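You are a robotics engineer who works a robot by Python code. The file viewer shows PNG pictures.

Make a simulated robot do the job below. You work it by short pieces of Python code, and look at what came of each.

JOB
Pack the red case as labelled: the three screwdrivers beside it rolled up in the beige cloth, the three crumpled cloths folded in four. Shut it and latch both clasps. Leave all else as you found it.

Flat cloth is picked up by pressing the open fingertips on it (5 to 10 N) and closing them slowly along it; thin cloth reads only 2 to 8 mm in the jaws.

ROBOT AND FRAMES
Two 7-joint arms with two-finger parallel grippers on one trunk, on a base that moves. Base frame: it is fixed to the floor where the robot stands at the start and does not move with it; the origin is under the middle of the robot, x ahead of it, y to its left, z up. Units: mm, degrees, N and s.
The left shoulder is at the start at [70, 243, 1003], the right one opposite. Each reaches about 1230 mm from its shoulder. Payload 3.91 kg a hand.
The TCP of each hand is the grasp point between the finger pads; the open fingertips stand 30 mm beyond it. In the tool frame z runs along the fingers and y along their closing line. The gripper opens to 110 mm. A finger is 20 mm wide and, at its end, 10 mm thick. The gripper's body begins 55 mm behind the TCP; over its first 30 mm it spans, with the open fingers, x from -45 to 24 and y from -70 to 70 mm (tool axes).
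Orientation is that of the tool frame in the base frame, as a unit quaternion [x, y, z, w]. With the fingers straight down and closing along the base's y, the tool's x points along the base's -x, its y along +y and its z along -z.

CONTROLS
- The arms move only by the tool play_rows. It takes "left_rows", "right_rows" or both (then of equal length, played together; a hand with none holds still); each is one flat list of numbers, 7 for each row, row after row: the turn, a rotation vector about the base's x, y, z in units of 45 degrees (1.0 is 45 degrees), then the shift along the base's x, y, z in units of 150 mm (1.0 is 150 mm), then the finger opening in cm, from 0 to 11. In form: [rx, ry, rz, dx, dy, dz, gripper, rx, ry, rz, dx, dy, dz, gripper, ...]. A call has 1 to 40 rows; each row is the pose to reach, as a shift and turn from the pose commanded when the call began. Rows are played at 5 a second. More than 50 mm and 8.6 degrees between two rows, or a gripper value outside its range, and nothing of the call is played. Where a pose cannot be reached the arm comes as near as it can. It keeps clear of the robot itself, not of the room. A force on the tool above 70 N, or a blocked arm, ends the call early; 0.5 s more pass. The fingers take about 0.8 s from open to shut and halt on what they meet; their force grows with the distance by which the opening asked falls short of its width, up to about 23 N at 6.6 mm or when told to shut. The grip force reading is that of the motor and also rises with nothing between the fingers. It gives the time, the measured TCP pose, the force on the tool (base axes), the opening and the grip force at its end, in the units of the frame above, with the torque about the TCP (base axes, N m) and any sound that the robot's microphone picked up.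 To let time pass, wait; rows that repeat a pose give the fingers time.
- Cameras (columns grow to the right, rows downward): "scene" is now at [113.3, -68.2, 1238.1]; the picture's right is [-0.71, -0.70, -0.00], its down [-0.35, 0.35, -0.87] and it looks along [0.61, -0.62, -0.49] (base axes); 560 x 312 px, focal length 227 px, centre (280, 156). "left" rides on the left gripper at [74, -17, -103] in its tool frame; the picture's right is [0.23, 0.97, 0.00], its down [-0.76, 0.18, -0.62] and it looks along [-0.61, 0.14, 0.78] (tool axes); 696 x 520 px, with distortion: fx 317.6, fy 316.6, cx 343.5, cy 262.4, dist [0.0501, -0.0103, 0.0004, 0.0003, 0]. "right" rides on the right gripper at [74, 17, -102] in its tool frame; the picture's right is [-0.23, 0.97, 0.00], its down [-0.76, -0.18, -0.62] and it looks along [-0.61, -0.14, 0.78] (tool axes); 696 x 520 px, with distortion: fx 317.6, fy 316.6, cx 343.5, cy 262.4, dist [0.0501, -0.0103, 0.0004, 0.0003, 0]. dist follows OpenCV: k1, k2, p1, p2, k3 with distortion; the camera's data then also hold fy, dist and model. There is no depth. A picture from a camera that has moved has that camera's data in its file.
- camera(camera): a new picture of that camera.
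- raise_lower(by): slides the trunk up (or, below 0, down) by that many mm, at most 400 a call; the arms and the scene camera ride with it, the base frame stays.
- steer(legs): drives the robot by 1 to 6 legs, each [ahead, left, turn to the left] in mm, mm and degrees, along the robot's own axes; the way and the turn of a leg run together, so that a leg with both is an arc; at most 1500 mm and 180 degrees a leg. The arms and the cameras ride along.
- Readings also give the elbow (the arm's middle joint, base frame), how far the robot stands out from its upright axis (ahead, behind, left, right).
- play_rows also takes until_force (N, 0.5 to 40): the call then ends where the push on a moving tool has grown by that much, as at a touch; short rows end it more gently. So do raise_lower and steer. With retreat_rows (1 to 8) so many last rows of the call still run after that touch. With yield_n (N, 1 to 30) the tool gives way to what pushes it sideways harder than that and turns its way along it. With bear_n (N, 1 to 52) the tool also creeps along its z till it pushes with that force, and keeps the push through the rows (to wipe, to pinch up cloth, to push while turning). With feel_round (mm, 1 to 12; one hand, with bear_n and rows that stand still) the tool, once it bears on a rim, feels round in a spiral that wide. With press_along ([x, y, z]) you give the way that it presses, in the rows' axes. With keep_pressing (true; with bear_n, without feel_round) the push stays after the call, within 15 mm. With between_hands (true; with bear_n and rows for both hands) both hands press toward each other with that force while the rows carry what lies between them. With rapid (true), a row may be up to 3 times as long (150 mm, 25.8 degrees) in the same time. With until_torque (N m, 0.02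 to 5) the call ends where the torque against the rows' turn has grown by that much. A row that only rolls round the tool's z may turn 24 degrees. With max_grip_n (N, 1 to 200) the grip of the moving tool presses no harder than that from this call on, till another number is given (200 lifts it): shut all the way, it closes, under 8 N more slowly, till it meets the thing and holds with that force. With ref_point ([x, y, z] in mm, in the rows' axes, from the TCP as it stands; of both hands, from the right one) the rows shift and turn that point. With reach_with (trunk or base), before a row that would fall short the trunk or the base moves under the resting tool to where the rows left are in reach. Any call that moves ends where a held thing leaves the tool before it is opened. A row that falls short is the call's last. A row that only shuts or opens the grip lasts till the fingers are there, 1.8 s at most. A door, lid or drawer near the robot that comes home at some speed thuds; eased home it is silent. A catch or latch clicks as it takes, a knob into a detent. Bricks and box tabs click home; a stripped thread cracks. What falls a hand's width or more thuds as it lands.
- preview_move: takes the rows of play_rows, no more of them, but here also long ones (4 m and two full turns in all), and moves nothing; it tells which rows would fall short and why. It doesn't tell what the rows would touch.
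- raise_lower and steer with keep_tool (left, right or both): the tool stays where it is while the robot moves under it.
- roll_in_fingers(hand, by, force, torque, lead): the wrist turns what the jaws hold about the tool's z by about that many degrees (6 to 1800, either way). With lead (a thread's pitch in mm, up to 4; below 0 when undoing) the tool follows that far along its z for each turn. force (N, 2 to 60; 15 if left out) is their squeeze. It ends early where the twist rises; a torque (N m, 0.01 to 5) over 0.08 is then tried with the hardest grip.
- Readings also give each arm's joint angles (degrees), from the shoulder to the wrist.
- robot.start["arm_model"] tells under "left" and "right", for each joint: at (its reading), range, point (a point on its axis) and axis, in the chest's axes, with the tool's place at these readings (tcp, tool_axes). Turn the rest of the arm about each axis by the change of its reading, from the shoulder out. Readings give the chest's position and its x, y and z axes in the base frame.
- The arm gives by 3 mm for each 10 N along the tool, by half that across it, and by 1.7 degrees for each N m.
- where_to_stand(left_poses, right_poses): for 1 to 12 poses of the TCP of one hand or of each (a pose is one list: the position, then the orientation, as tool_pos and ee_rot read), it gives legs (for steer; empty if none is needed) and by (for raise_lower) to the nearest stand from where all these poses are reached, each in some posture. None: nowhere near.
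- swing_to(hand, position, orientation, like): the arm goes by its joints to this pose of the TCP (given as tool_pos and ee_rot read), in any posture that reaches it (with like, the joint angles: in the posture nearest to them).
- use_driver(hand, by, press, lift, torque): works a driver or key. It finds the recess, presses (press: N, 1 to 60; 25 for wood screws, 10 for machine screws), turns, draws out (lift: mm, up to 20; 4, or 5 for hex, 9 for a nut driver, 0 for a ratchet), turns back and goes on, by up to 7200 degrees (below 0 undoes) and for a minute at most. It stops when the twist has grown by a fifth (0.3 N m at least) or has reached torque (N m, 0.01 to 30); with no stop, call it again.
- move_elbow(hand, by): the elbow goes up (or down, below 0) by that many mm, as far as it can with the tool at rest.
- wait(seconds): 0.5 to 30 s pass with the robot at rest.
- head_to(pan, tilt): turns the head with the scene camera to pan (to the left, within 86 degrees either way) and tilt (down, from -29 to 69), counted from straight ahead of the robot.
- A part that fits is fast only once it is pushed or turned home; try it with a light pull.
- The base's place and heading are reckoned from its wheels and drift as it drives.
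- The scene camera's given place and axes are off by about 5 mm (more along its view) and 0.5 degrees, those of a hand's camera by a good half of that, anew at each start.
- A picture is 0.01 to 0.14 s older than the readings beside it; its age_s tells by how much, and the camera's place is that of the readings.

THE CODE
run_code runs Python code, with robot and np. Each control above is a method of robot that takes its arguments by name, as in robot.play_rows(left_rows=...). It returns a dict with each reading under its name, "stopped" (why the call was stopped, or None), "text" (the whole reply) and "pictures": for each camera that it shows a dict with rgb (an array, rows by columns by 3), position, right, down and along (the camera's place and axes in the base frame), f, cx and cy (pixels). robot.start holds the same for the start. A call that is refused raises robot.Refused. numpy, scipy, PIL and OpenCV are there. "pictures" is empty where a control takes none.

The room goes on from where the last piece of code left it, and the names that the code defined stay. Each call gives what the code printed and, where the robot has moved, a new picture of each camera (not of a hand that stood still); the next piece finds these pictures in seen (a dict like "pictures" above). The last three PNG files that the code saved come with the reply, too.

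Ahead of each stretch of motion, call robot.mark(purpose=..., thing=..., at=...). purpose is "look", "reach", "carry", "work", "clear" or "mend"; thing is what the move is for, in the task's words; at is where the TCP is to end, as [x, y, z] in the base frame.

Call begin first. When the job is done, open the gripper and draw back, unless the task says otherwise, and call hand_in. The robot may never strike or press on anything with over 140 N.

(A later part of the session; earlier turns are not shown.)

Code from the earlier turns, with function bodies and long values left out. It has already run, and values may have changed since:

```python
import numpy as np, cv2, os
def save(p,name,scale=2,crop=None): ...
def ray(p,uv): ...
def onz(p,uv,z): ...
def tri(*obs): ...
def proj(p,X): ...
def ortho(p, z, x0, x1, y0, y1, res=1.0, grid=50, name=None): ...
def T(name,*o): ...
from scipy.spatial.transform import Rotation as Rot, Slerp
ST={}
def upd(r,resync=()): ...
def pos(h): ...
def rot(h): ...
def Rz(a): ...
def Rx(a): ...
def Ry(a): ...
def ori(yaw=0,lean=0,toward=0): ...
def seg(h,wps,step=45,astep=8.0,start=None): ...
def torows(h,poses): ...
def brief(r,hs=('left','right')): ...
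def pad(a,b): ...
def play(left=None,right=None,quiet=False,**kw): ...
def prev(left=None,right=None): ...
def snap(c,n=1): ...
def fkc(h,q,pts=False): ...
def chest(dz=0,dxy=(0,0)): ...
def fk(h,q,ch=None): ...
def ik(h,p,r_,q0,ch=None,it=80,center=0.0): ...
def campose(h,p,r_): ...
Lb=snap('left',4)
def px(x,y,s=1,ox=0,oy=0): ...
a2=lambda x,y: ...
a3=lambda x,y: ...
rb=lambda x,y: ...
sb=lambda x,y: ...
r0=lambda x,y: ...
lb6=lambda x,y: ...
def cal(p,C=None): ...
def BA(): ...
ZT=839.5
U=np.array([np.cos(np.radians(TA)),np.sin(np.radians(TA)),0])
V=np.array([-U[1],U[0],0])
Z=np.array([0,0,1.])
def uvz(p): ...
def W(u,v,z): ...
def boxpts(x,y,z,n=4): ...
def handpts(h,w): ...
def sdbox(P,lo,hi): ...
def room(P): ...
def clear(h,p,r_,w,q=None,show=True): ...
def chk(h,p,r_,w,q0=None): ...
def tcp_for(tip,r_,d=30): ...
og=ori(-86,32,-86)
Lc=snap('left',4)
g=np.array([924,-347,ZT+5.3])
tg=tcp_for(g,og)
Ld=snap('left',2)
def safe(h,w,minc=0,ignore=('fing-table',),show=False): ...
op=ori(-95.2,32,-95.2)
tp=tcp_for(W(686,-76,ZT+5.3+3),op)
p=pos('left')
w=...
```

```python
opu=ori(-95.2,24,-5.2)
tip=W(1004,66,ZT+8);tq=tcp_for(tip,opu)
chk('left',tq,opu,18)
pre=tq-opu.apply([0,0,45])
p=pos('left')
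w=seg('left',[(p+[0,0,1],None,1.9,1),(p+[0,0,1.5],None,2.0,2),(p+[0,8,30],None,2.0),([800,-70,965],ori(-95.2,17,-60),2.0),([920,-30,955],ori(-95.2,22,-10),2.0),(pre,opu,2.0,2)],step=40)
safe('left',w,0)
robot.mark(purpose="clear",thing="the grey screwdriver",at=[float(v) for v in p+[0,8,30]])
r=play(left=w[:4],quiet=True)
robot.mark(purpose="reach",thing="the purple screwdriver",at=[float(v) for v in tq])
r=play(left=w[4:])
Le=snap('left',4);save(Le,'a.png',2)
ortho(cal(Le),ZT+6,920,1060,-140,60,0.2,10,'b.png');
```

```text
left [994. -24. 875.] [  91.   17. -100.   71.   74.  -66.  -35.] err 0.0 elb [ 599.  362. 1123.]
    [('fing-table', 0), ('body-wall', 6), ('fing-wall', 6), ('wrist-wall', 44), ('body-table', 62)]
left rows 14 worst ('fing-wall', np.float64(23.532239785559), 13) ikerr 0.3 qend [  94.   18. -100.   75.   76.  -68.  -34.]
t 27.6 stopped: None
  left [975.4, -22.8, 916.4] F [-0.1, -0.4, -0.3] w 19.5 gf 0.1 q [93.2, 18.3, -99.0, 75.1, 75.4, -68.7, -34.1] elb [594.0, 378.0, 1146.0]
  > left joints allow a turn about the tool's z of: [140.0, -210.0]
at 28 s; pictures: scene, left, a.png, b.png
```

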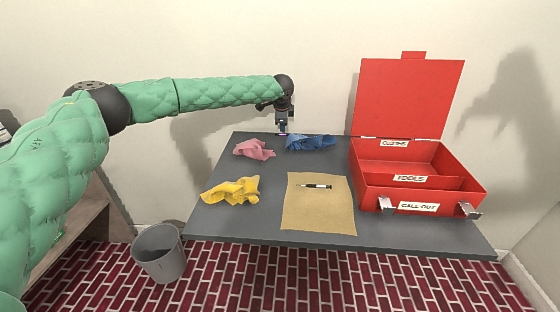

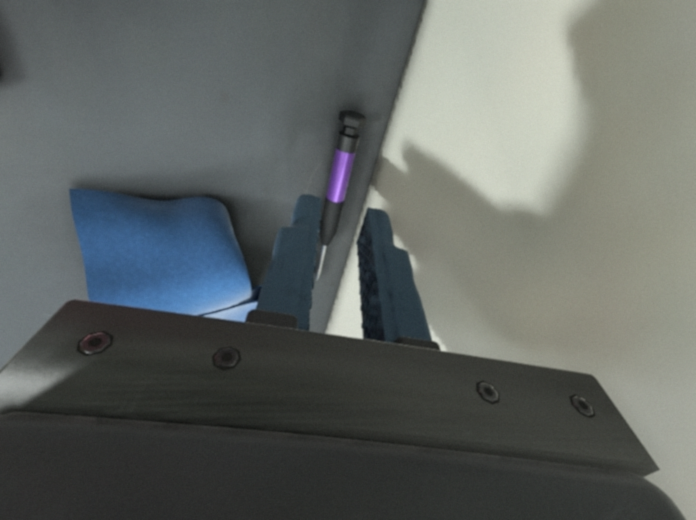

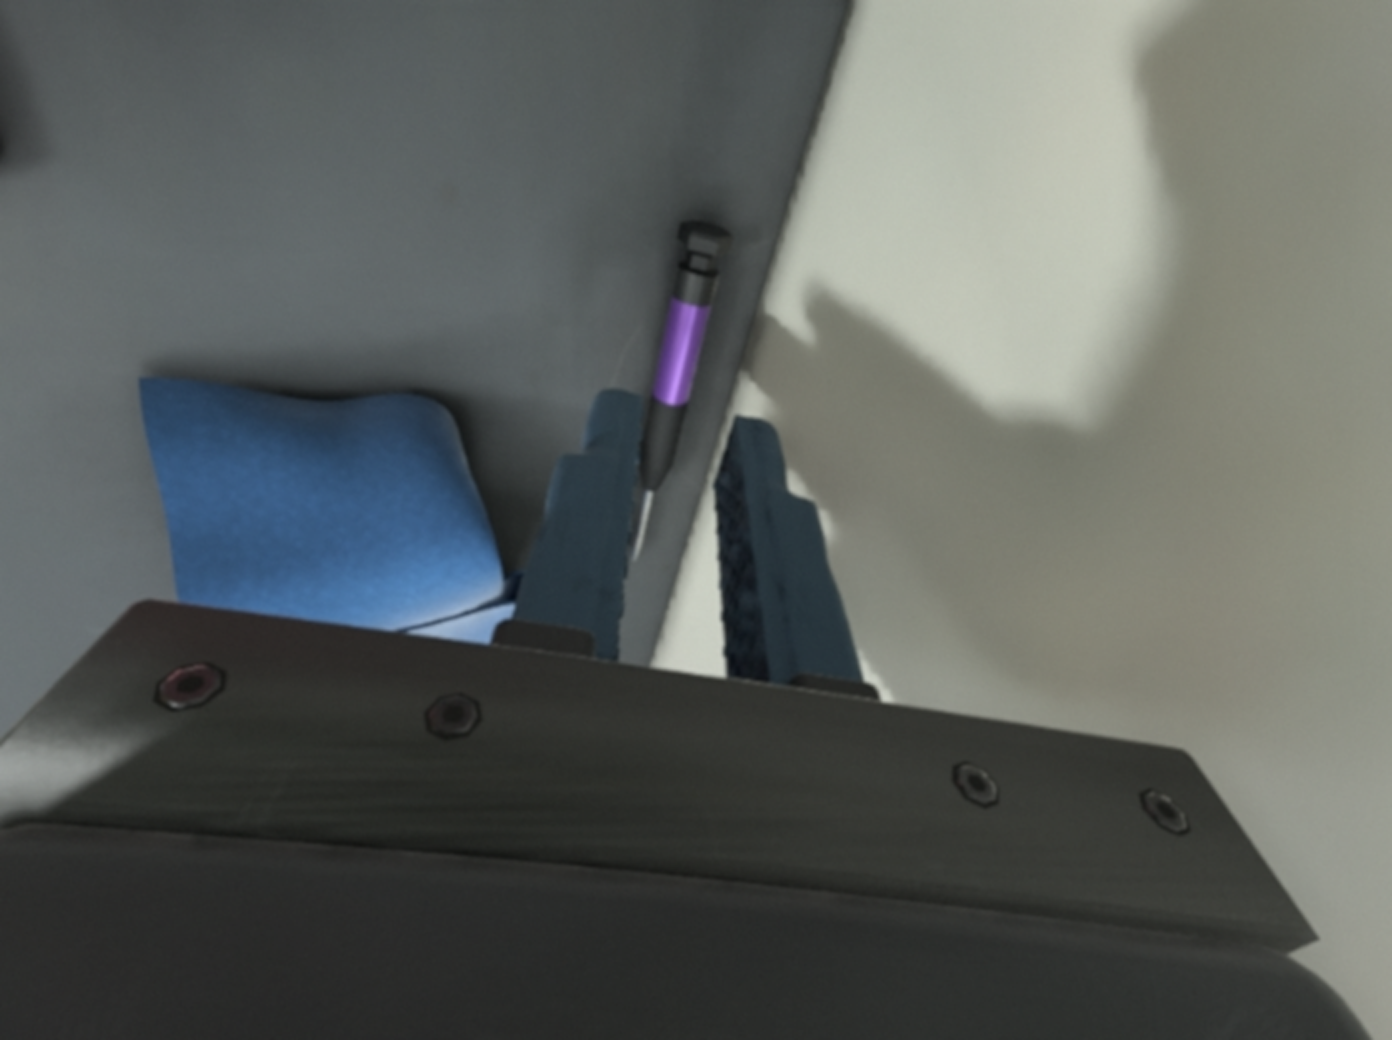

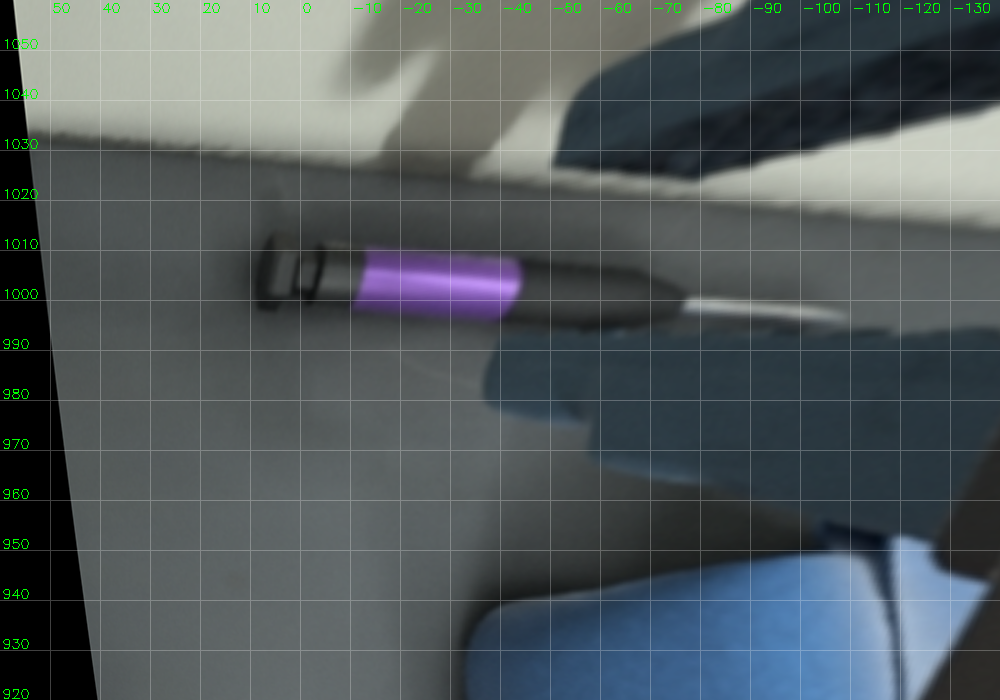

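```python
opu=ori(-95.2,21,-5.2)
tq=tcp_for(W(1002,56,ZT+7),opu)
chk('left',tq,opu,19.5)
r=play(left=seg('left',[(tq-opu.apply([0,0,8]),opu,2.0,2)],step=25),quiet=True)
r=play(left=seg('left',[(tq+[0,0,-4],opu,2.0,5)]),until_force=2.5)
tipc=pos('left')+rot('left').apply([0,0,30]);print('tip',uvz(tipc))
Lf=snap('left',2);save(Lf,'a.png',4,(240,130,440,300))
```

```text
left [992. -34. 875.] [ 91.  15. -99.  69.  77. -68. -37.] err 0.0 elb [ 602.  348. 1122.]
    [('fing-table', 0), ('body-wall', 3), ('fing-wall', 7), ('wrist-wall', 38), ('fore-wall', 59)]
t 30.0 stopped: stopped in row 5 (left hand): the force on the tool changed by as much as was asked; the commanded pose now lies on the row's line, as far along as the tool got
  left [991.9, -33.6, 875.1] F [-0.3, 0.3, 0.3] w 19.5 gf 0.1 q [90.7, 15.2, -99.7, 68.9, 77.5, -67.9, -37.4] elb [601.0, 349.0, 1123.0]
  > left joints allow a turn about the tool's z of: [130.0, -250.0]
  > stopped in row 5 (left hand): the force on the tool changed by as much as was asked; the commanded pose now lies on the row's line, as far along as the tool got
tip [1001.55869964   56.42167132  847.07141528]
at 30 s; pictures: scene, left, a.png
```

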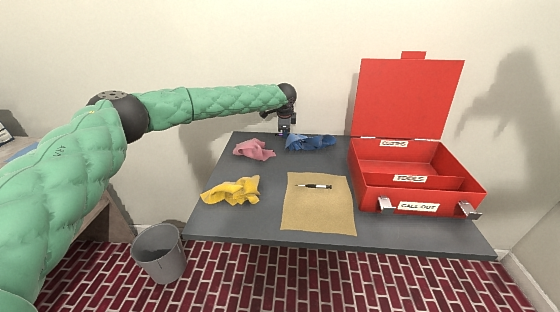

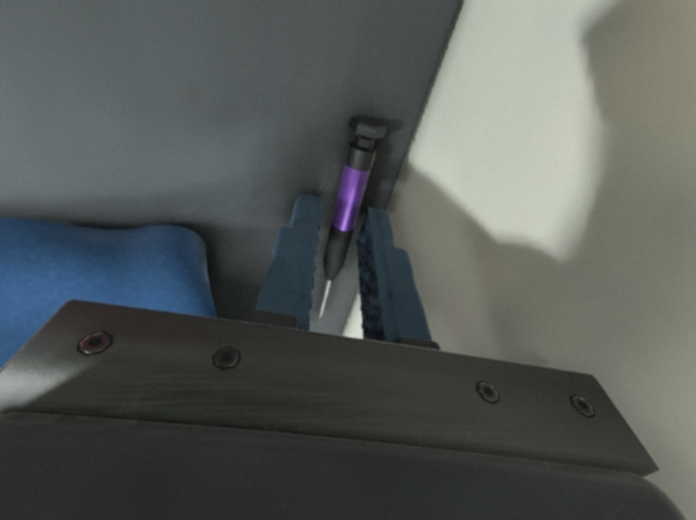

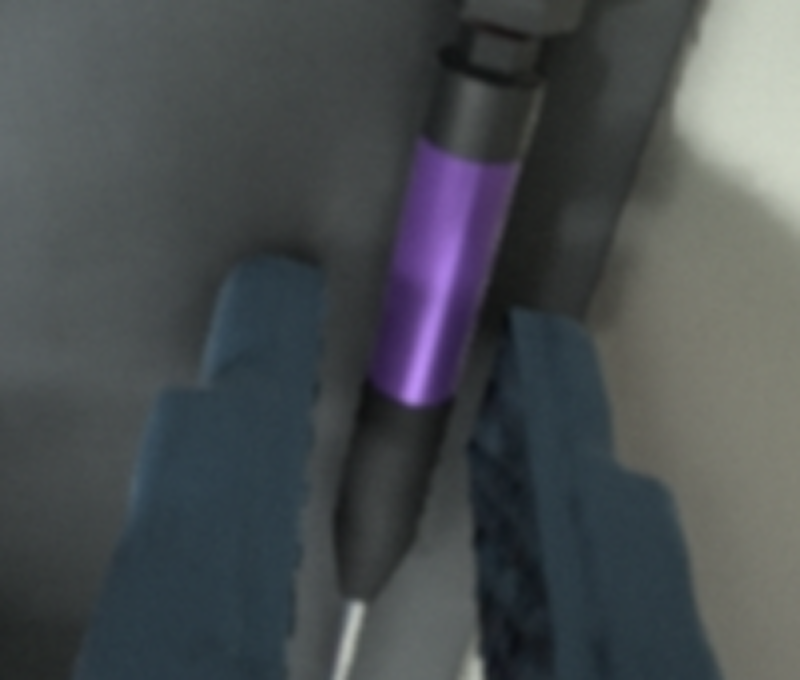

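```python
w=[]
def tp_(u,th,wd,v=56):
    o=ori(-95.2,th,-5.2);return (tcp_for(W(u,v,ZT+0.6+(wd/2+10)*np.sin(np.radians(th))),o),o,max(wd,0)/10)
w=[tp_(1001.5,21,14),tp_(1001.5,21,14)]+[tp_(u,th,14) for u,th in((995,19),(988,15),(981,11),(974,6),(967,1))]
a=tp_(966,0,12);w+=[(a[0],a[1],1.4),(a[0],a[1],0)]
safe('left',w,0)
robot.mark(purpose="work",thing="the purple screwdriver",at=[float(v) for v in a[0]])
r=play(left=w)
Lg=snap('left',2);save(Lg,'a.png',4,(240,100,440,330))
ortho(cal(snap('scene',4)),ZT+7,480,800,-260,40,0.3,20,'b.png');
```

```text
left rows 9 worst ('body-wall', np.float64(3.2471914010100136), 0) ikerr 0.3 qend [ 90.  11. -97.  60.  93. -84. -47.]
t 32.4 stopped: None
  left [966.3, -32.5, 870.2] F [0.1, -0.3, 0.2] w 10.6 gf 23.3 q [88.8, 11.6, -95.8, 59.6, 92.1, -83.8, -47.3] elb [607.0, 315.0, 1108.0]
  > left joints allow a turn about the tool's z of: [120.0, -220.0]
at 32 s; pictures: scene, left, a.png, b.png
```

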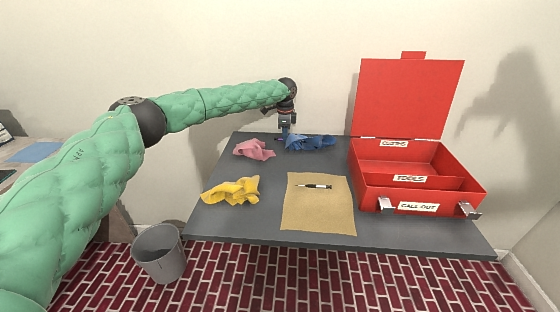

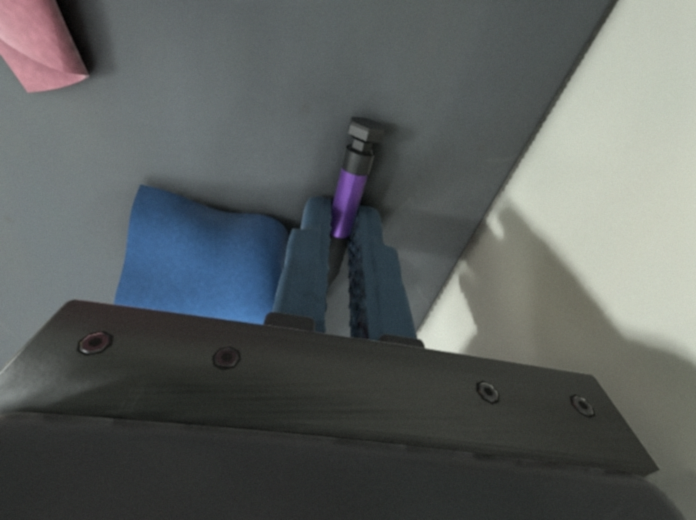

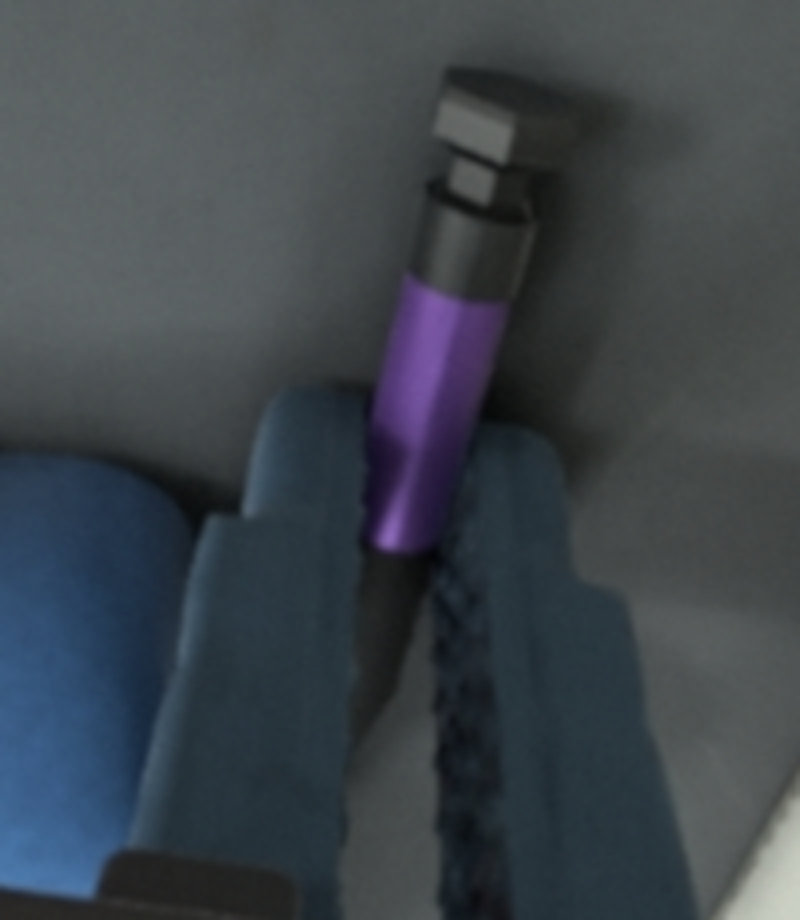

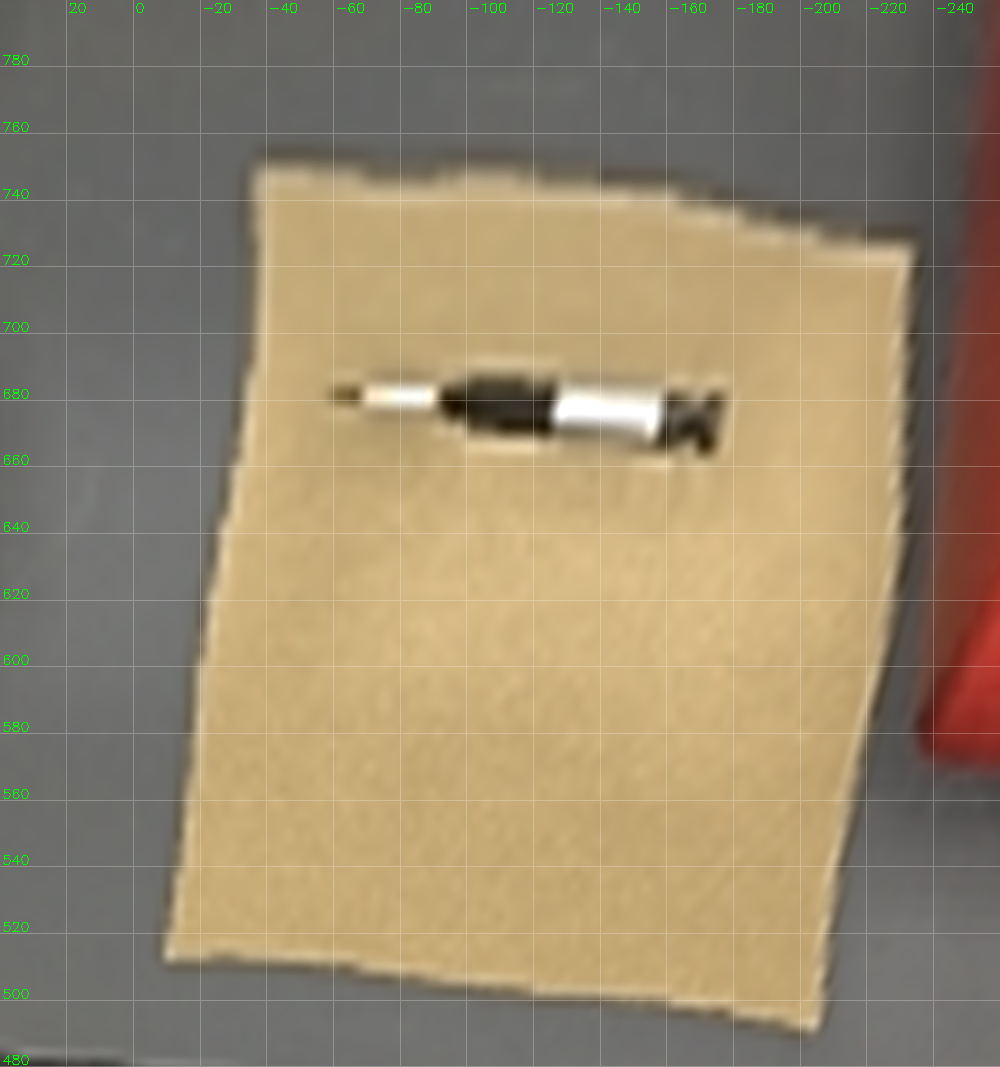

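```python
ov=ori(-95.2)
p=pos('left');tp=W(710,-53,ZT+1.5+30)
w=seg('left',[(p+V*25+Z*10-U*1,None,0),(p+V*40+Z*55-U*5,None,0),(W(900,85,965),None,0),(W(780,0,945),None,0),(tp+[3,0,35],None,0),(tp+[0,0,6],None,0,2)],step=38)
safe('left',w,0)
robot.mark(purpose="carry",thing="the purple screwdriver",at=[float(v) for v in tp])
r=play(left=w,quiet=True)
r=play(left=seg('left',[(tp+[0,0,-4],None,0,3)]),until_force=2)
```

```text
left rows 14 worst ('body-wall', np.float64(6.231346760960037), 0) ikerr 0.2 qend [ 91.  17. -97. 100.  90. -83. -13.]
t 36.9 stopped: stopped in row 3 (left hand): the force on the tool changed by as much as was asked; the commanded pose now lies on the row's line, as far along as the tool got
  left [702.2, -117.6, 871.2] F [-0.3, 0.0, -0.4] w 10.6 gf 23.1 q [90.5, 17.4, -97.9, 99.2, 89.5, -82.0, -13.5] elb [597.0, 369.0, 1127.0]
  > left joints allow a turn about the tool's z of: [150.0, -180.0]
  > stopped in row 3 (left hand): the force on the tool changed by as much as was asked; the commanded pose now lies on the row's line, as far along as the tool got
at 37 s; pictures: scene, left
```

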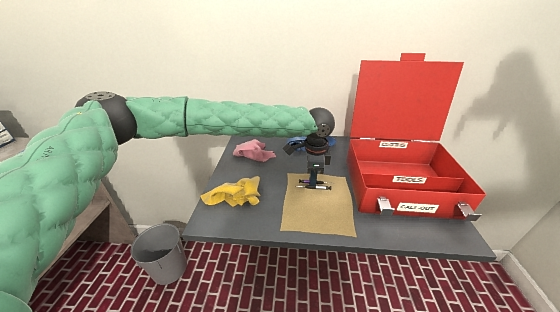

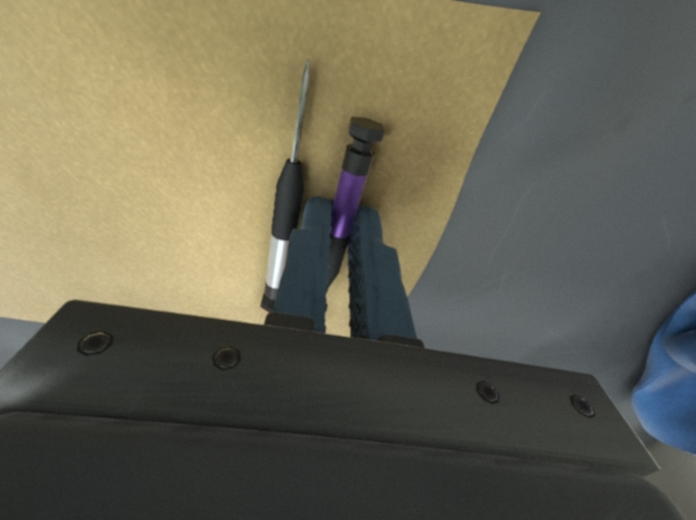

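```python
p=pos('left')
w=seg('left',[(p+[1.5,0,1],None,1.6,1),(p+[2.5,0,1.5],None,1.7,2),(p+[2.5,0,35],None,1.7),([700,50,985],None,8.0)],step=42)
robot.mark(purpose="clear",thing="the purple screwdriver",at=[700,50,985])
r=play(left=w)
c=cal(Ld)
for n,uv,z in(('3tip',a2(442,472),ZT+4),('3neck',a2(447,512),ZT+5),('3A',a2(451,550),ZT+11)):
    print(n,uvz(onz(c,uv,z)).round(1))
print(tri((cal(Ld),a2(442,472)),(cal(Lc),a2(510,373)),(cal(Lb),lb6(284,628))))
qR=[90,20,-95,80,95,-80,80]
for yaw,q7 in((84.8,-10),(-95.2,165)):
  for lean in(30,36,42):
    for tilt in (8,12):
        o=Rot.from_rotvec(V*np.radians(tilt))*ori(yaw,lean,84.8)
        qq=list(qR);qq[6]=q7
        print('yaw',yaw,'lean',lean,'tilt',tilt);chk('right',tcp_for(W(899,-400,ZT+8),o),o,24,qq)
    o=ori(yaw,lean,84.8);print('  place');chk('right',tcp_for(W(660,-60,ZT+8),o),o,12,qq)
```

```text
t 39.3 stopped: None
  left [698.8, 49.6, 985.7] F [-0.7, -0.7, -0.4] w 79.5 gf 0.0 q [97.3, 35.0, -93.9, 109.7, 95.7, -87.9, -20.9] elb [531.0, 522.0, 1184.0]
  > left joints allow a turn about the tool's z of: [150.0, -190.0]
3tip [ 895.7 -328.8  843.5]
3neck [ 897.7 -364.3  844.5]
3A [ 900.7 -392.7  850.5]
(array([ 863.2, -401.9,  845.7]), [0.4, 0.3, 0.3])
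yaw 84.8 lean 30 tilt 8
right [ 861. -495.  873.] [ 81.  58. -85.  72. 117. -83. -71.] err 0.0 elb [ 385. -680. 1079.]
    [('fore-lid', -7), ('body-lid', -3), ('fing-table', 0), ('wrist-lid', 9), ('body-case', 13)]
yaw 84.8 lean 30 tilt 12
right [ 863. -495.  873.] [ 81.  56. -85.  70. 118. -87. -71.] err 0.0 elb [ 396. -672. 1077.]
    [('fore-lid', -5), ('fing-table', -1), ('body-lid', 7), ('body-case', 18), ('wrist-lid', 19)]
  place
right [ 650. -135.  873.] [ 81.  55. -90. 121.  93. -58. -23.] err 0.2 elb [ 402. -667. 1077.]
    [('cam-case', -30), ('fing-table', 3), ('wrist-case', 19), ('body-case', 37), ('fore-case', 54)]
yaw 84.8 lean 36 tilt 8
right [ 861. -498.  872.] [ 78.  58. -83.  71. 122. -82. -74.] err 0.0 elb [ 379. -683. 1068.]
    [('body-lid', -3), ('fing-table', -1), ('fore-lid', 10), ('wrist-lid', 12), ('body-case', 12)]
yaw 84.8 lean 36 tilt 12
right [ 862. -498.  871.] [ 78.  57. -83.  69. 123. -86. -72.] err 0.0 elb [ 390. -675. 1067.]
    [('fing-table', -2), ('body-lid', 7), ('fore-lid', 12), ('body-case', 17), ('wrist-lid', 20)]
  place
right [ 650. -137.  872.] [ 78.  57. -88. 121.  96. -53. -27.] err 0.0 elb [ 386. -678. 1064.]
    [('cam-case', -37), ('fing-table', 2), ('wrist-case', 3), ('body-case', 23), ('fore-case', 40)]
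yaw 84.8 lean 42 tilt 8
right [ 860. -500.  870.] [ 76.  59. -80.  70. 127. -81. -76.] err 0.0 elb [ 373. -685. 1056.]
    [('body-lid', -3), ('fing-table', -2), ('body-case', 11), ('wrist-lid', 16), ('fore-lid', 27)]
yaw 84.8 lean 42 tilt 12
right [ 862. -500.  869.] [ 76.  57. -80.  68. 127. -85. -74.] err 0.0 elb [ 384. -678. 1055.]
    [('fing-table', -3), ('body-lid', 7), ('body-case', 15), ('wrist-lid', 24), ('fore-lid', 28)]
  place
right [ 650. -140.  870.] [ 75.  59. -86. 121.  99. -49. -32.] err 0.0 elb [ 370. -687. 1051.]
    [('cam-case', -46), ('wrist-case', -14), ('fing-table', 1), ('body-case', 7), ('fore-case', 26)]
yaw -95.2 lean 30 tilt 8
right [ 861. -495.  873.] [ 81.  58. -85.  72. 117. -83. 109.] err 0.3 elb [ 385. -681. 1080.]
    [('fore-lid', -7), ('body-lid', -3), ('fing-table', 0), ('wrist-lid', 9), ('body-case', 12)]
yaw -95.2 lean 30 tilt 12
right [ 863. -495.  873.] [ 81.  56. -86.  70. 119. -87. 109.] err 0.2 elb [ 396. -672. 1078.]
    [('fore-lid', -6), ('fing-table', -1), ('body-lid', 7), ('body-case', 16), ('wrist-lid', 19)]
  place
right [ 650. -135.  873.] [ 81.  55. -90. 121.  93. -58. 157.] err 0.1 elb [ 402. -667. 1077.]
    [('fing-table', 3), ('body-case', 17), ('wrist-case', 19), ('fore-case', 54), ('body-table', 59)]
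yaw -95.2 lean 36 tilt 8
right [ 861. -498.  872.] [ 78.  58. -83.  71. 122. -82. 106.] err 0.0 elb [ 379. -683. 1069.]
    [('body-lid', -2), ('fing-table', -1), ('fore-lid', 10), ('body-case', 11), ('wrist-lid', 12)]
yaw -95.2 lean 36 tilt 12
right [ 862. -498.  871.] [ 78.  57. -83.  69. 123. -86. 108.] err 0.0 elb [ 390. -675. 1067.]
    [('fing-table', -2), ('body-lid', 7), ('fore-lid', 12), ('body-case', 15), ('wrist-lid', 20)]
  place
right [ 650. -137.  872.] [ 78.  57. -88. 121.  96. -53. 153.] err 0.3 elb [ 386. -678. 1064.]
    [('fing-table', 2), ('wrist-case', 3), ('body-case', 6), ('fore-case', 40), ('body-table', 50)]
yaw -95.2 lean 42 tilt 8
right [ 860. -500.  870.] [ 76.  59. -80.  70. 127. -81. 104.] err 0.0 elb [ 373. -685. 1057.]
    [('fing-table', -2), ('body-lid', -1), ('body-case', 11), ('wrist-lid', 16), ('fore-lid', 27)]
yaw -95.2 lean 42 tilt 12
right [ 862. -500.  869.] [ 76.  57. -81.  68. 128. -85. 106.] err 0.0 elb [ 384. -678. 1056.]
    [('fing-table', -3), ('body-lid', 7), ('body-case', 15), ('wrist-lid', 24), ('fore-lid', 28)]
  place
right [ 650. -140.  870.] [ 75.  59. -86. 121.  99. -49. 148.] err 0.0 elb [ 370. -687. 1051.]
    [('wrist-case', -14), ('body-case', -7), ('fing-table', 1), ('fore-case', 26), ('body-table', 41)]
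at 39 s; pictures: scene, left
```

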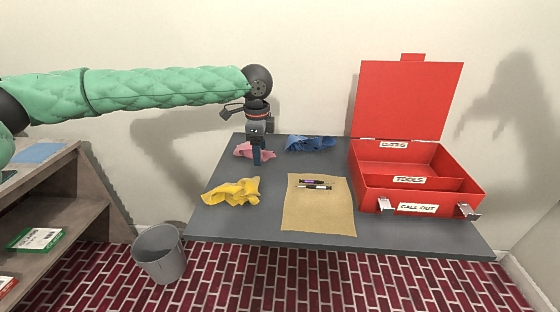

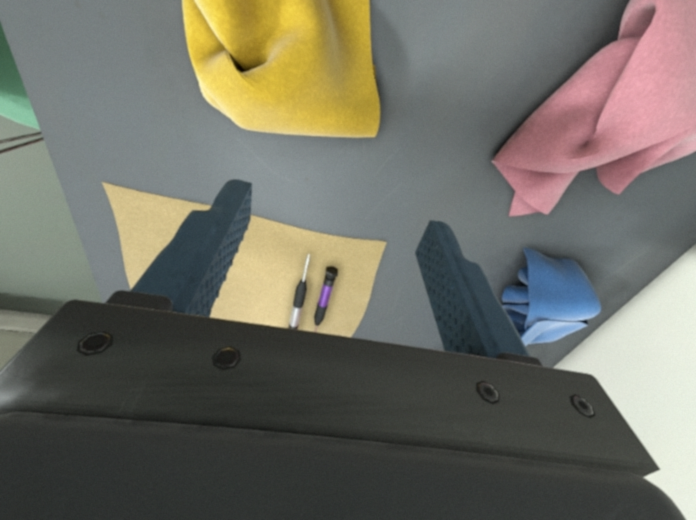

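```python
def oo(lean,tilt): return Rot.from_rotvec(V*np.radians(tilt))*ori(-95.2,lean,84.8)
tpos=W(840,-640,1040);to=oo(30,5)
q1,e,P=ik('right',tpos,to,[85,60,-85,90,110,-80,110]);print(tpos,q1.round(0),e)
q0=np.array(ST['right_joint angles'])
for t in np.linspace(0,1,9):
    q=q0+(q1-q0)*t;x,R,P,A=fk('right',q);print(round(t,2),x.round(0),R[:,2].round(2),P[5].round(0),P[3].round(0));clear('right',x,Rot.from_matrix(R),110,q)
```

```text
[ 778.53804351 -713.49738248 1040.        ] [  91.   69.  -82.   65.  117. -101.   97.] 0.14487581988679338
0.0 [ 414. -613. 1266.] [-0.  0. -1.] [ 414. -613. 1456.] [ -76. -692. 1393.]
    [('fing-case', 321), ('body-case', 392), ('fing-table', 397), ('body-lid', 412), ('fing-lid', 428)]
0.12 [ 432. -673. 1240.] [ 0.05  0.14 -0.99] [ 422. -699. 1428.] [ -67. -727. 1327.]
    [('fing-case', 302), ('body-case', 382), ('body-lid', 387), ('fing-table', 388), ('fing-lid', 392)]
0.25 [ 460. -720. 1201.] [ 0.09  0.27 -0.96] [ 443. -770. 1384.] [ -43. -754. 1266.]
    [('fing-case', 284), ('fing-lid', 356), ('body-case', 367), ('body-lid', 369), ('fing-table', 372)]
0.38 [ 498. -753. 1157.] [ 0.1   0.37 -0.92] [ 478. -823. 1333.] [  -5. -773. 1211.]
    [('fing-case', 265), ('fing-lid', 320), ('body-case', 347), ('fing-table', 350), ('body-lid', 350)]
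0.5 [ 545. -769. 1113.] [ 0.1   0.45 -0.89] [ 527. -854. 1282.] [  45. -782. 1167.]
    [('fing-case', 246), ('fing-lid', 280), ('body-lid', 317), ('fing-table', 322), ('body-case', 326)]
0.62 [ 601. -770. 1076.] [ 0.08  0.51 -0.86] [ 587. -866. 1239.] [ 104. -783. 1137.]
    [('fing-case', 223), ('fing-lid', 234), ('body-lid', 273), ('body-wall', 289), ('fing-table', 292)]
0.75 [ 660. -758. 1049.] [ 0.04  0.53 -0.84] [ 652. -860. 1209.] [ 167. -775. 1121.]
    [('fing-lid', 188), ('fing-case', 198), ('body-wall', 230), ('body-lid', 230), ('cam-lid', 233)]
0.88 [ 721. -738. 1036.] [ 0.    0.53 -0.85] [ 720. -839. 1197.] [ 232. -759. 1121.]
    [('fing-lid', 154), ('cam-lid', 162), ('body-wall', 168), ('fing-case', 173), ('fing-wall', 175)]
1.0 [ 778. -713. 1040.] [-0.03  0.5  -0.86] [ 784. -809. 1204.] [ 294. -736. 1136.]
    [('body-wall', 112), ('cam-lid', 112), ('fing-wall', 118), ('fore-wall', 128), ('wrist-wall', 128)]
at 39 s; pictures: none, as the robot has not moved
```

```python
o3=oo(37,13);tq=tcp_for(W(900,-412,ZT+9.5),o3)
robot.mark(purpose="reach",thing="the orange screwdriver",at=[float(v) for v in tq])
r=robot.swing_to(hand='right',position=[float(v) for v in tpos],orientation=list(to.as_quat()),like=[float(v) for v in q1]);upd(r,('right',));brief(r,('right',))
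pre=tq-o3.apply([0,0,60])+U*6
w=seg('right',[(W(915,-565,985),oo(36,10),4),(pre,o3,2.2)],step=35)
safe('right',w,5)
r=play(right=w)
Rc=snap('right',4);save(Rc,'a.png',2)
ortho(cal(Rc),ZT+6,790,930,-560,-380,0.2,10,'b.png');
```

```text
t 44.3 stopped: None
  right [778.2, -713.5, 1040.3] F [0.1, 0.1, 0.3] w 109.9 gf 0.2 q [92.5, 69.7, -84.9, 66.0, 118.3, -99.7, 97.3] elb [292.0, -737.0, 1144.0]
right rows 8 worst ('body-lid', np.float64(16.306425725290193), 7) ikerr 0.0 qend [ 84.  56. -86.  62. 126. -91. 104.]
t 46.4 stopped: None
  right [876.5, -548.4, 918.1] F [0.1, 0.2, 0.3] w 22.4 gf 0.0 q [83.8, 56.0, -86.8, 61.1, 126.4, -91.8, 103.8] elb [401.0, -670.0, 1097.0]
  > right joints allow a turn about the tool's z of: [70.0, -280.0]
at 46 s; pictures: scene, right, a.png, b.png
```

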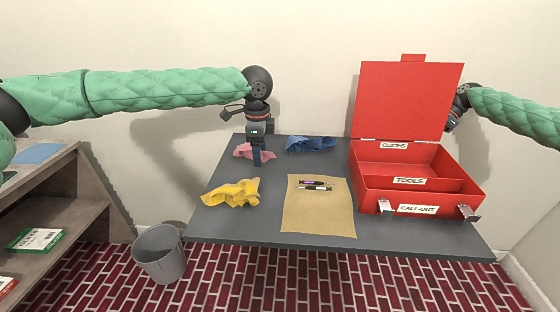

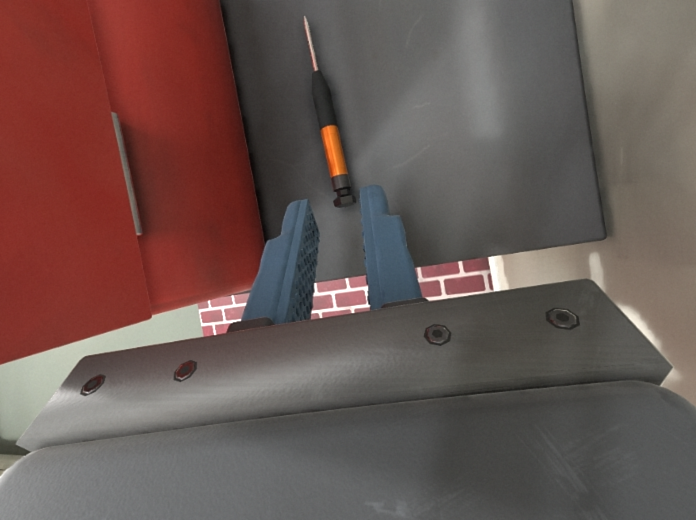

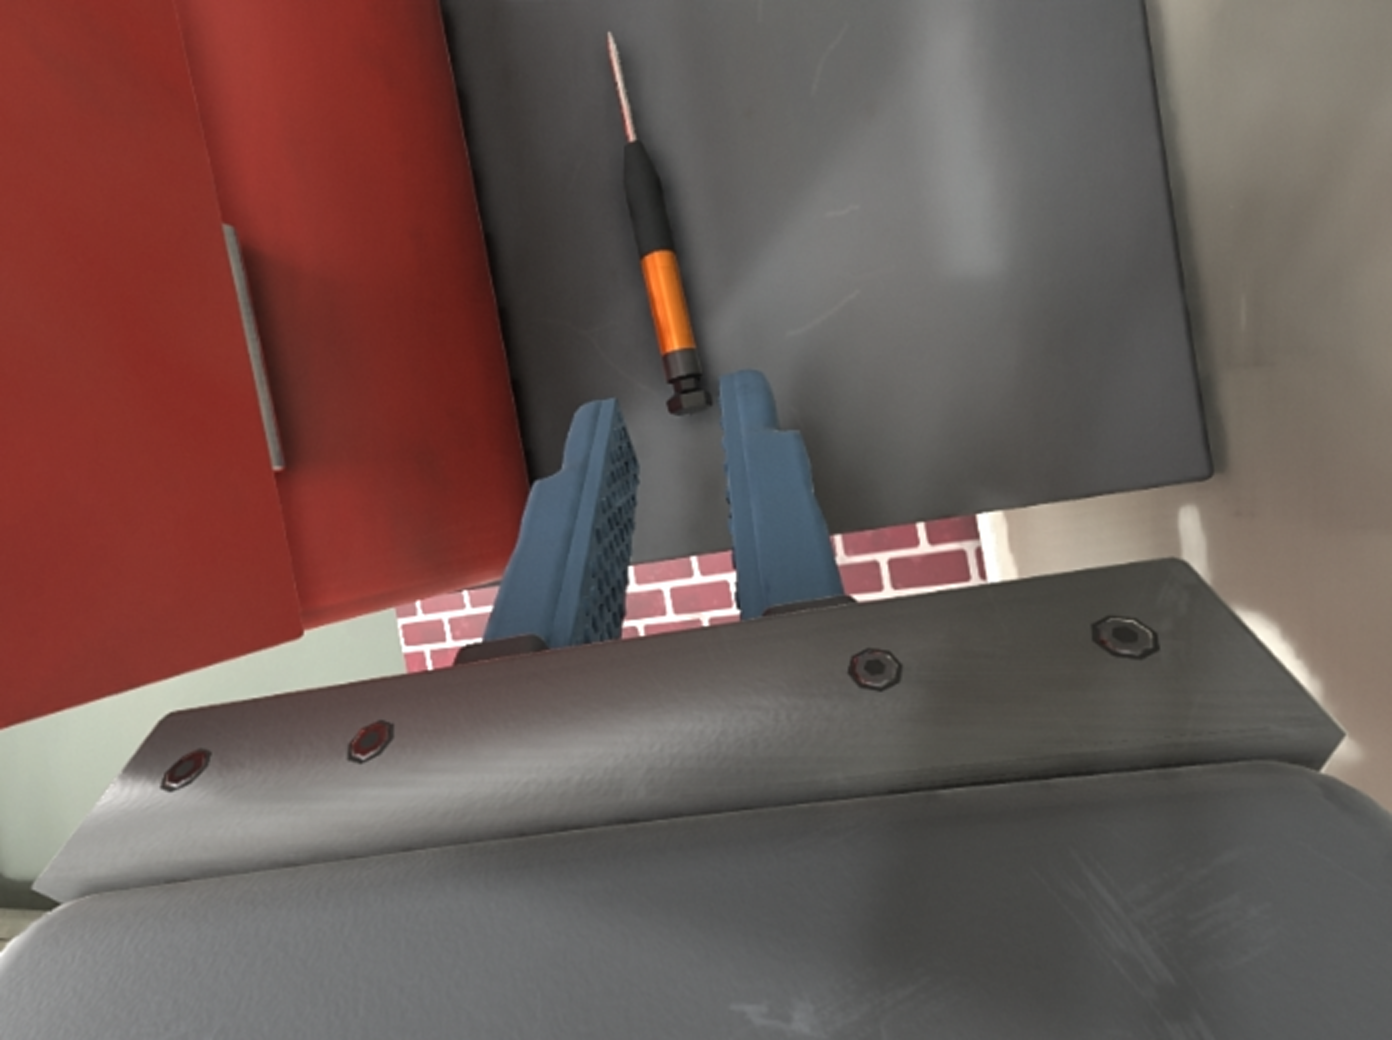

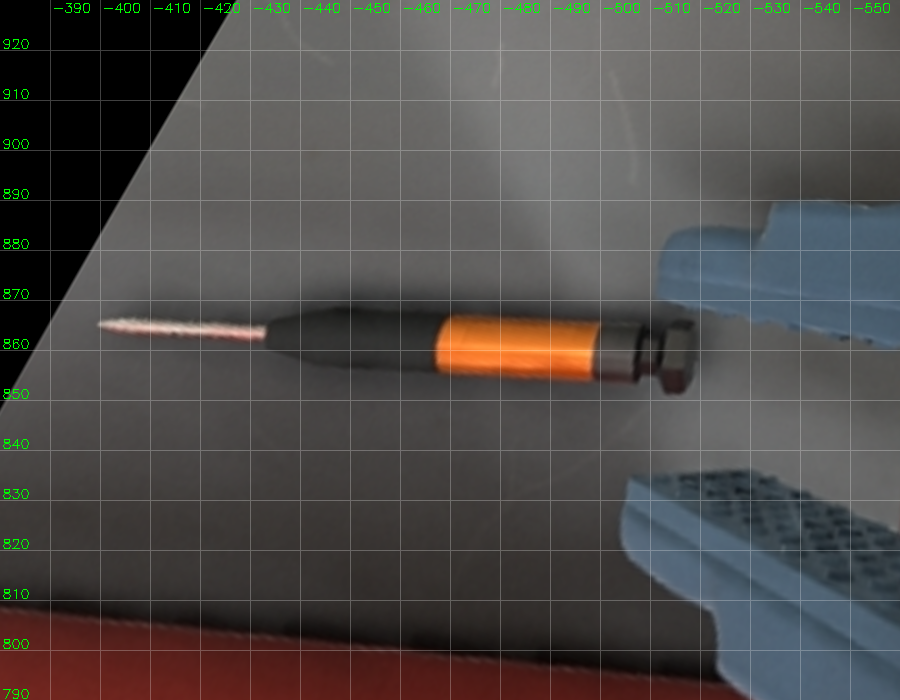

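```python
def low(o,wd):
    P=o.apply(np.array([[a,b,30] for a in(-10,10) for b in(-wd/2-10,wd/2+10)]));return P[:,2].min()
def at_table(u,v,o,wd,gap):
    t=tcp_for(W(u,v,0),o);t[2]=ZT+gap-low(o,wd);return t
tq=at_table(900.5,-404,o3,22,0)
w=seg('right',[(tq+[0,0,7],o3,2.2,3)],step=25);safe('right',w,3)
r=play(right=w,quiet=True)
r=play(right=seg('right',[(tq+[0,0,-4],o3,2.2,4)]),until_force=2.5)
print('gap',pos('right')[2]+low(rot('right'),22)-ZT)
```

```text
right rows 3 worst ('body-lid', np.float64(8.227584102470711), 2) ikerr 0.0 qend [ 81.  57. -87.  68. 126. -86. 107.]
t 48.7 stopped: stopped in row 4 (right hand): the force on the tool changed by as much as was asked; the commanded pose now lies on the row's line, as far along as the tool got
  right [864.6, -502.1, 873.9] F [-0.1, 0.2, 0.5] w 22.4 gf 0.1 q [80.1, 56.5, -86.1, 67.3, 125.6, -86.1, 106.5] elb [395.0, -673.0, 1077.0]
  > right joints allow a turn about the tool's z of: [70.0, -280.0]
  > stopped in row 4 (right hand): the force on the tool changed by as much as was asked; the commanded pose now lies on the row's line, as far along as the tool got
gap 0.4169658023043894
at 49 s; pictures: scene, right
```

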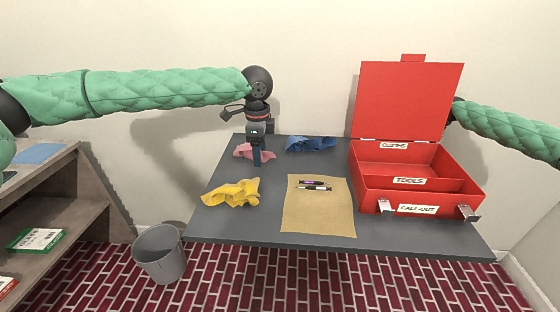

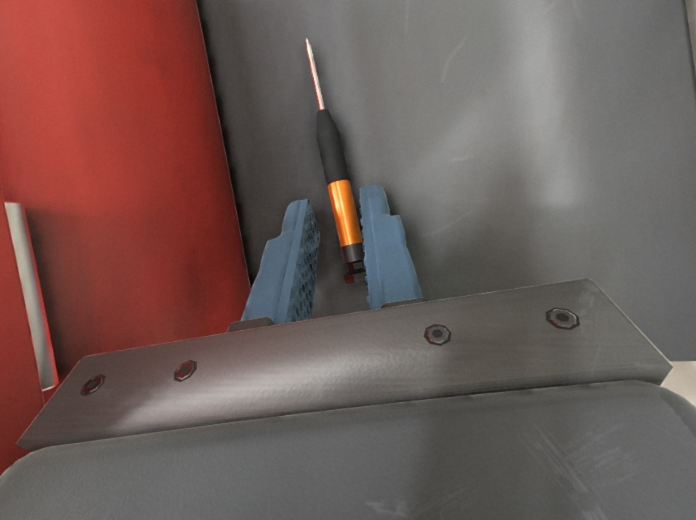

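```python
w=[]
for u,t,wd in((900.5,13,15),(901,13,15),(908,10,15),(916,6.5,15),(924,3,15),(931,0,15)):
    o=oo(37,t);w.append((at_table(u,-404,o,wd,0.7),o,wd/10))
w.append((w[-1][0],w[-1][1],0))
safe('right',w,3)
robot.mark(purpose="work",thing="the orange screwdriver",at=[float(v) for v in w[-1][0]])
r=play(right=w)
Rd=snap('right',2);c=cal(Rd)
ortho(c,ZT+6,820,960,-560,-380,0.2,10,'b.png');
```

```text
right rows 7 worst ('body-lid', np.float64(9.882301420458042), 0) ikerr 0.3 qend [ 79.  58. -84.  70. 122. -76. 100.]
t 50.5 stopped: None
  right [888.8, -505.0, 870.8] F [0.1, 0.3, 0.1] w 10.6 gf 22.2 q [78.5, 57.8, -83.5, 69.5, 121.7, -75.8, 100.6] elb [384.0, -680.0, 1072.0]
  > right joints allow a turn about the tool's z of: [70.0, -270.0]
at 51 s; pictures: scene, right, b.png
```

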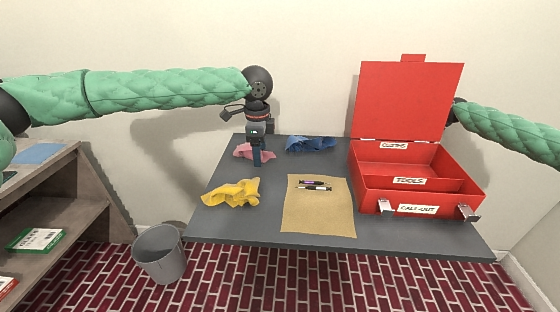

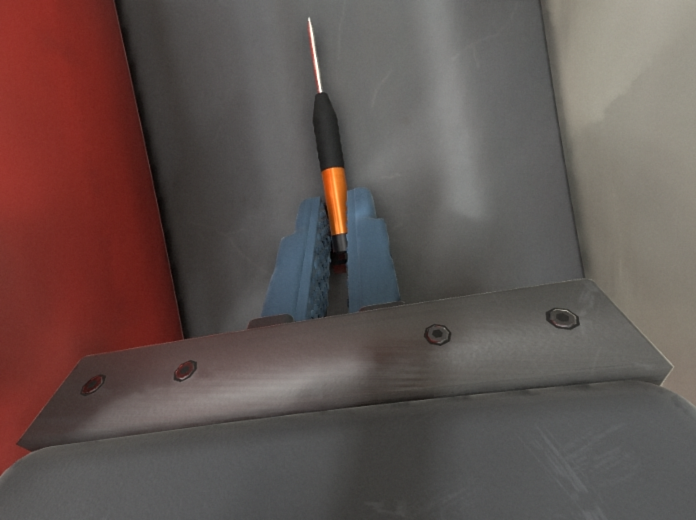

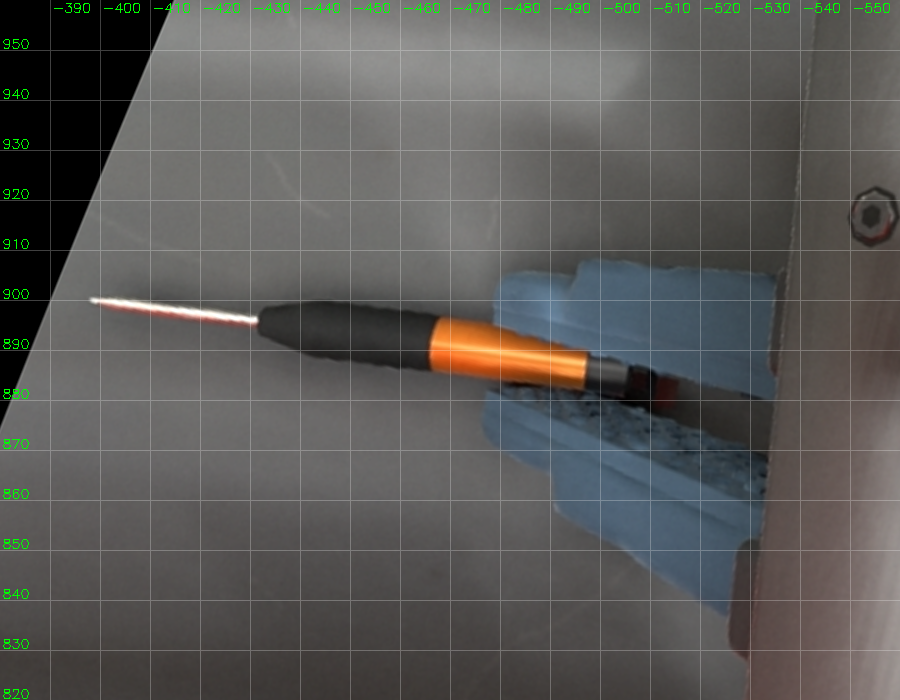

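```python
o1=oo(37,0);o2=oo(27,0)
pl3=at_table(661,-78,o2,11,1.2+10)
p=pos('right')
w=seg('right',[(p+Z*20-V*8,o1,0),(W(935,-540,945),o1,0),(W(900,-625,1000),o1,0),(W(780,-620,1030),oo(33,0),0),(W(690,-420,1035),oo(28,0),0),(W(661,-170,1010),o2,0),(W(661,-85,950),o2,0),(pl3+Z*12+V*3,o2,0),(pl3,o2,0,2)],step=45)
safe('right',w,2)
tipt=o1.inv().apply(np.array([900,-398,ZT+5.5])-p)
print('driver tip clearance',min(min(v[0] for k,v in room((a+b.apply(tipt))[None]).items() if k!='table') for a,b,_ in w), 'tip end',uvz(pl3+o2.apply(tipt)))
robot.mark(purpose="carry",thing="the orange screwdriver",at=[float(v) for v in pl3])
r=play(right=w)
Re=snap('right',2);save(Re,'a.png',2)
```

```text
right rows 28 worst ('body-lid', np.float64(7.9631119792368095), 0) ikerr 0.0 qend [ 82.  56. -89. 121.  93. -62. 157.]
driver tip clearance 33.38808366076216 tip end [662.45621918   9.84057593 837.88190738]
t 57.3 stopped: None
  right [650.0, -151.7, 882.3] F [-0.2, 0.5, 1.3] w 10.6 gf 23.3 q [81.7, 56.5, -89.7, 121.0, 92.7, -61.1, 157.5] elb [396.0, -673.0, 1084.0]
  > right joints allow a turn about the tool's z of: [10.0, -330.0]
at 57 s; pictures: scene, right, a.png
```

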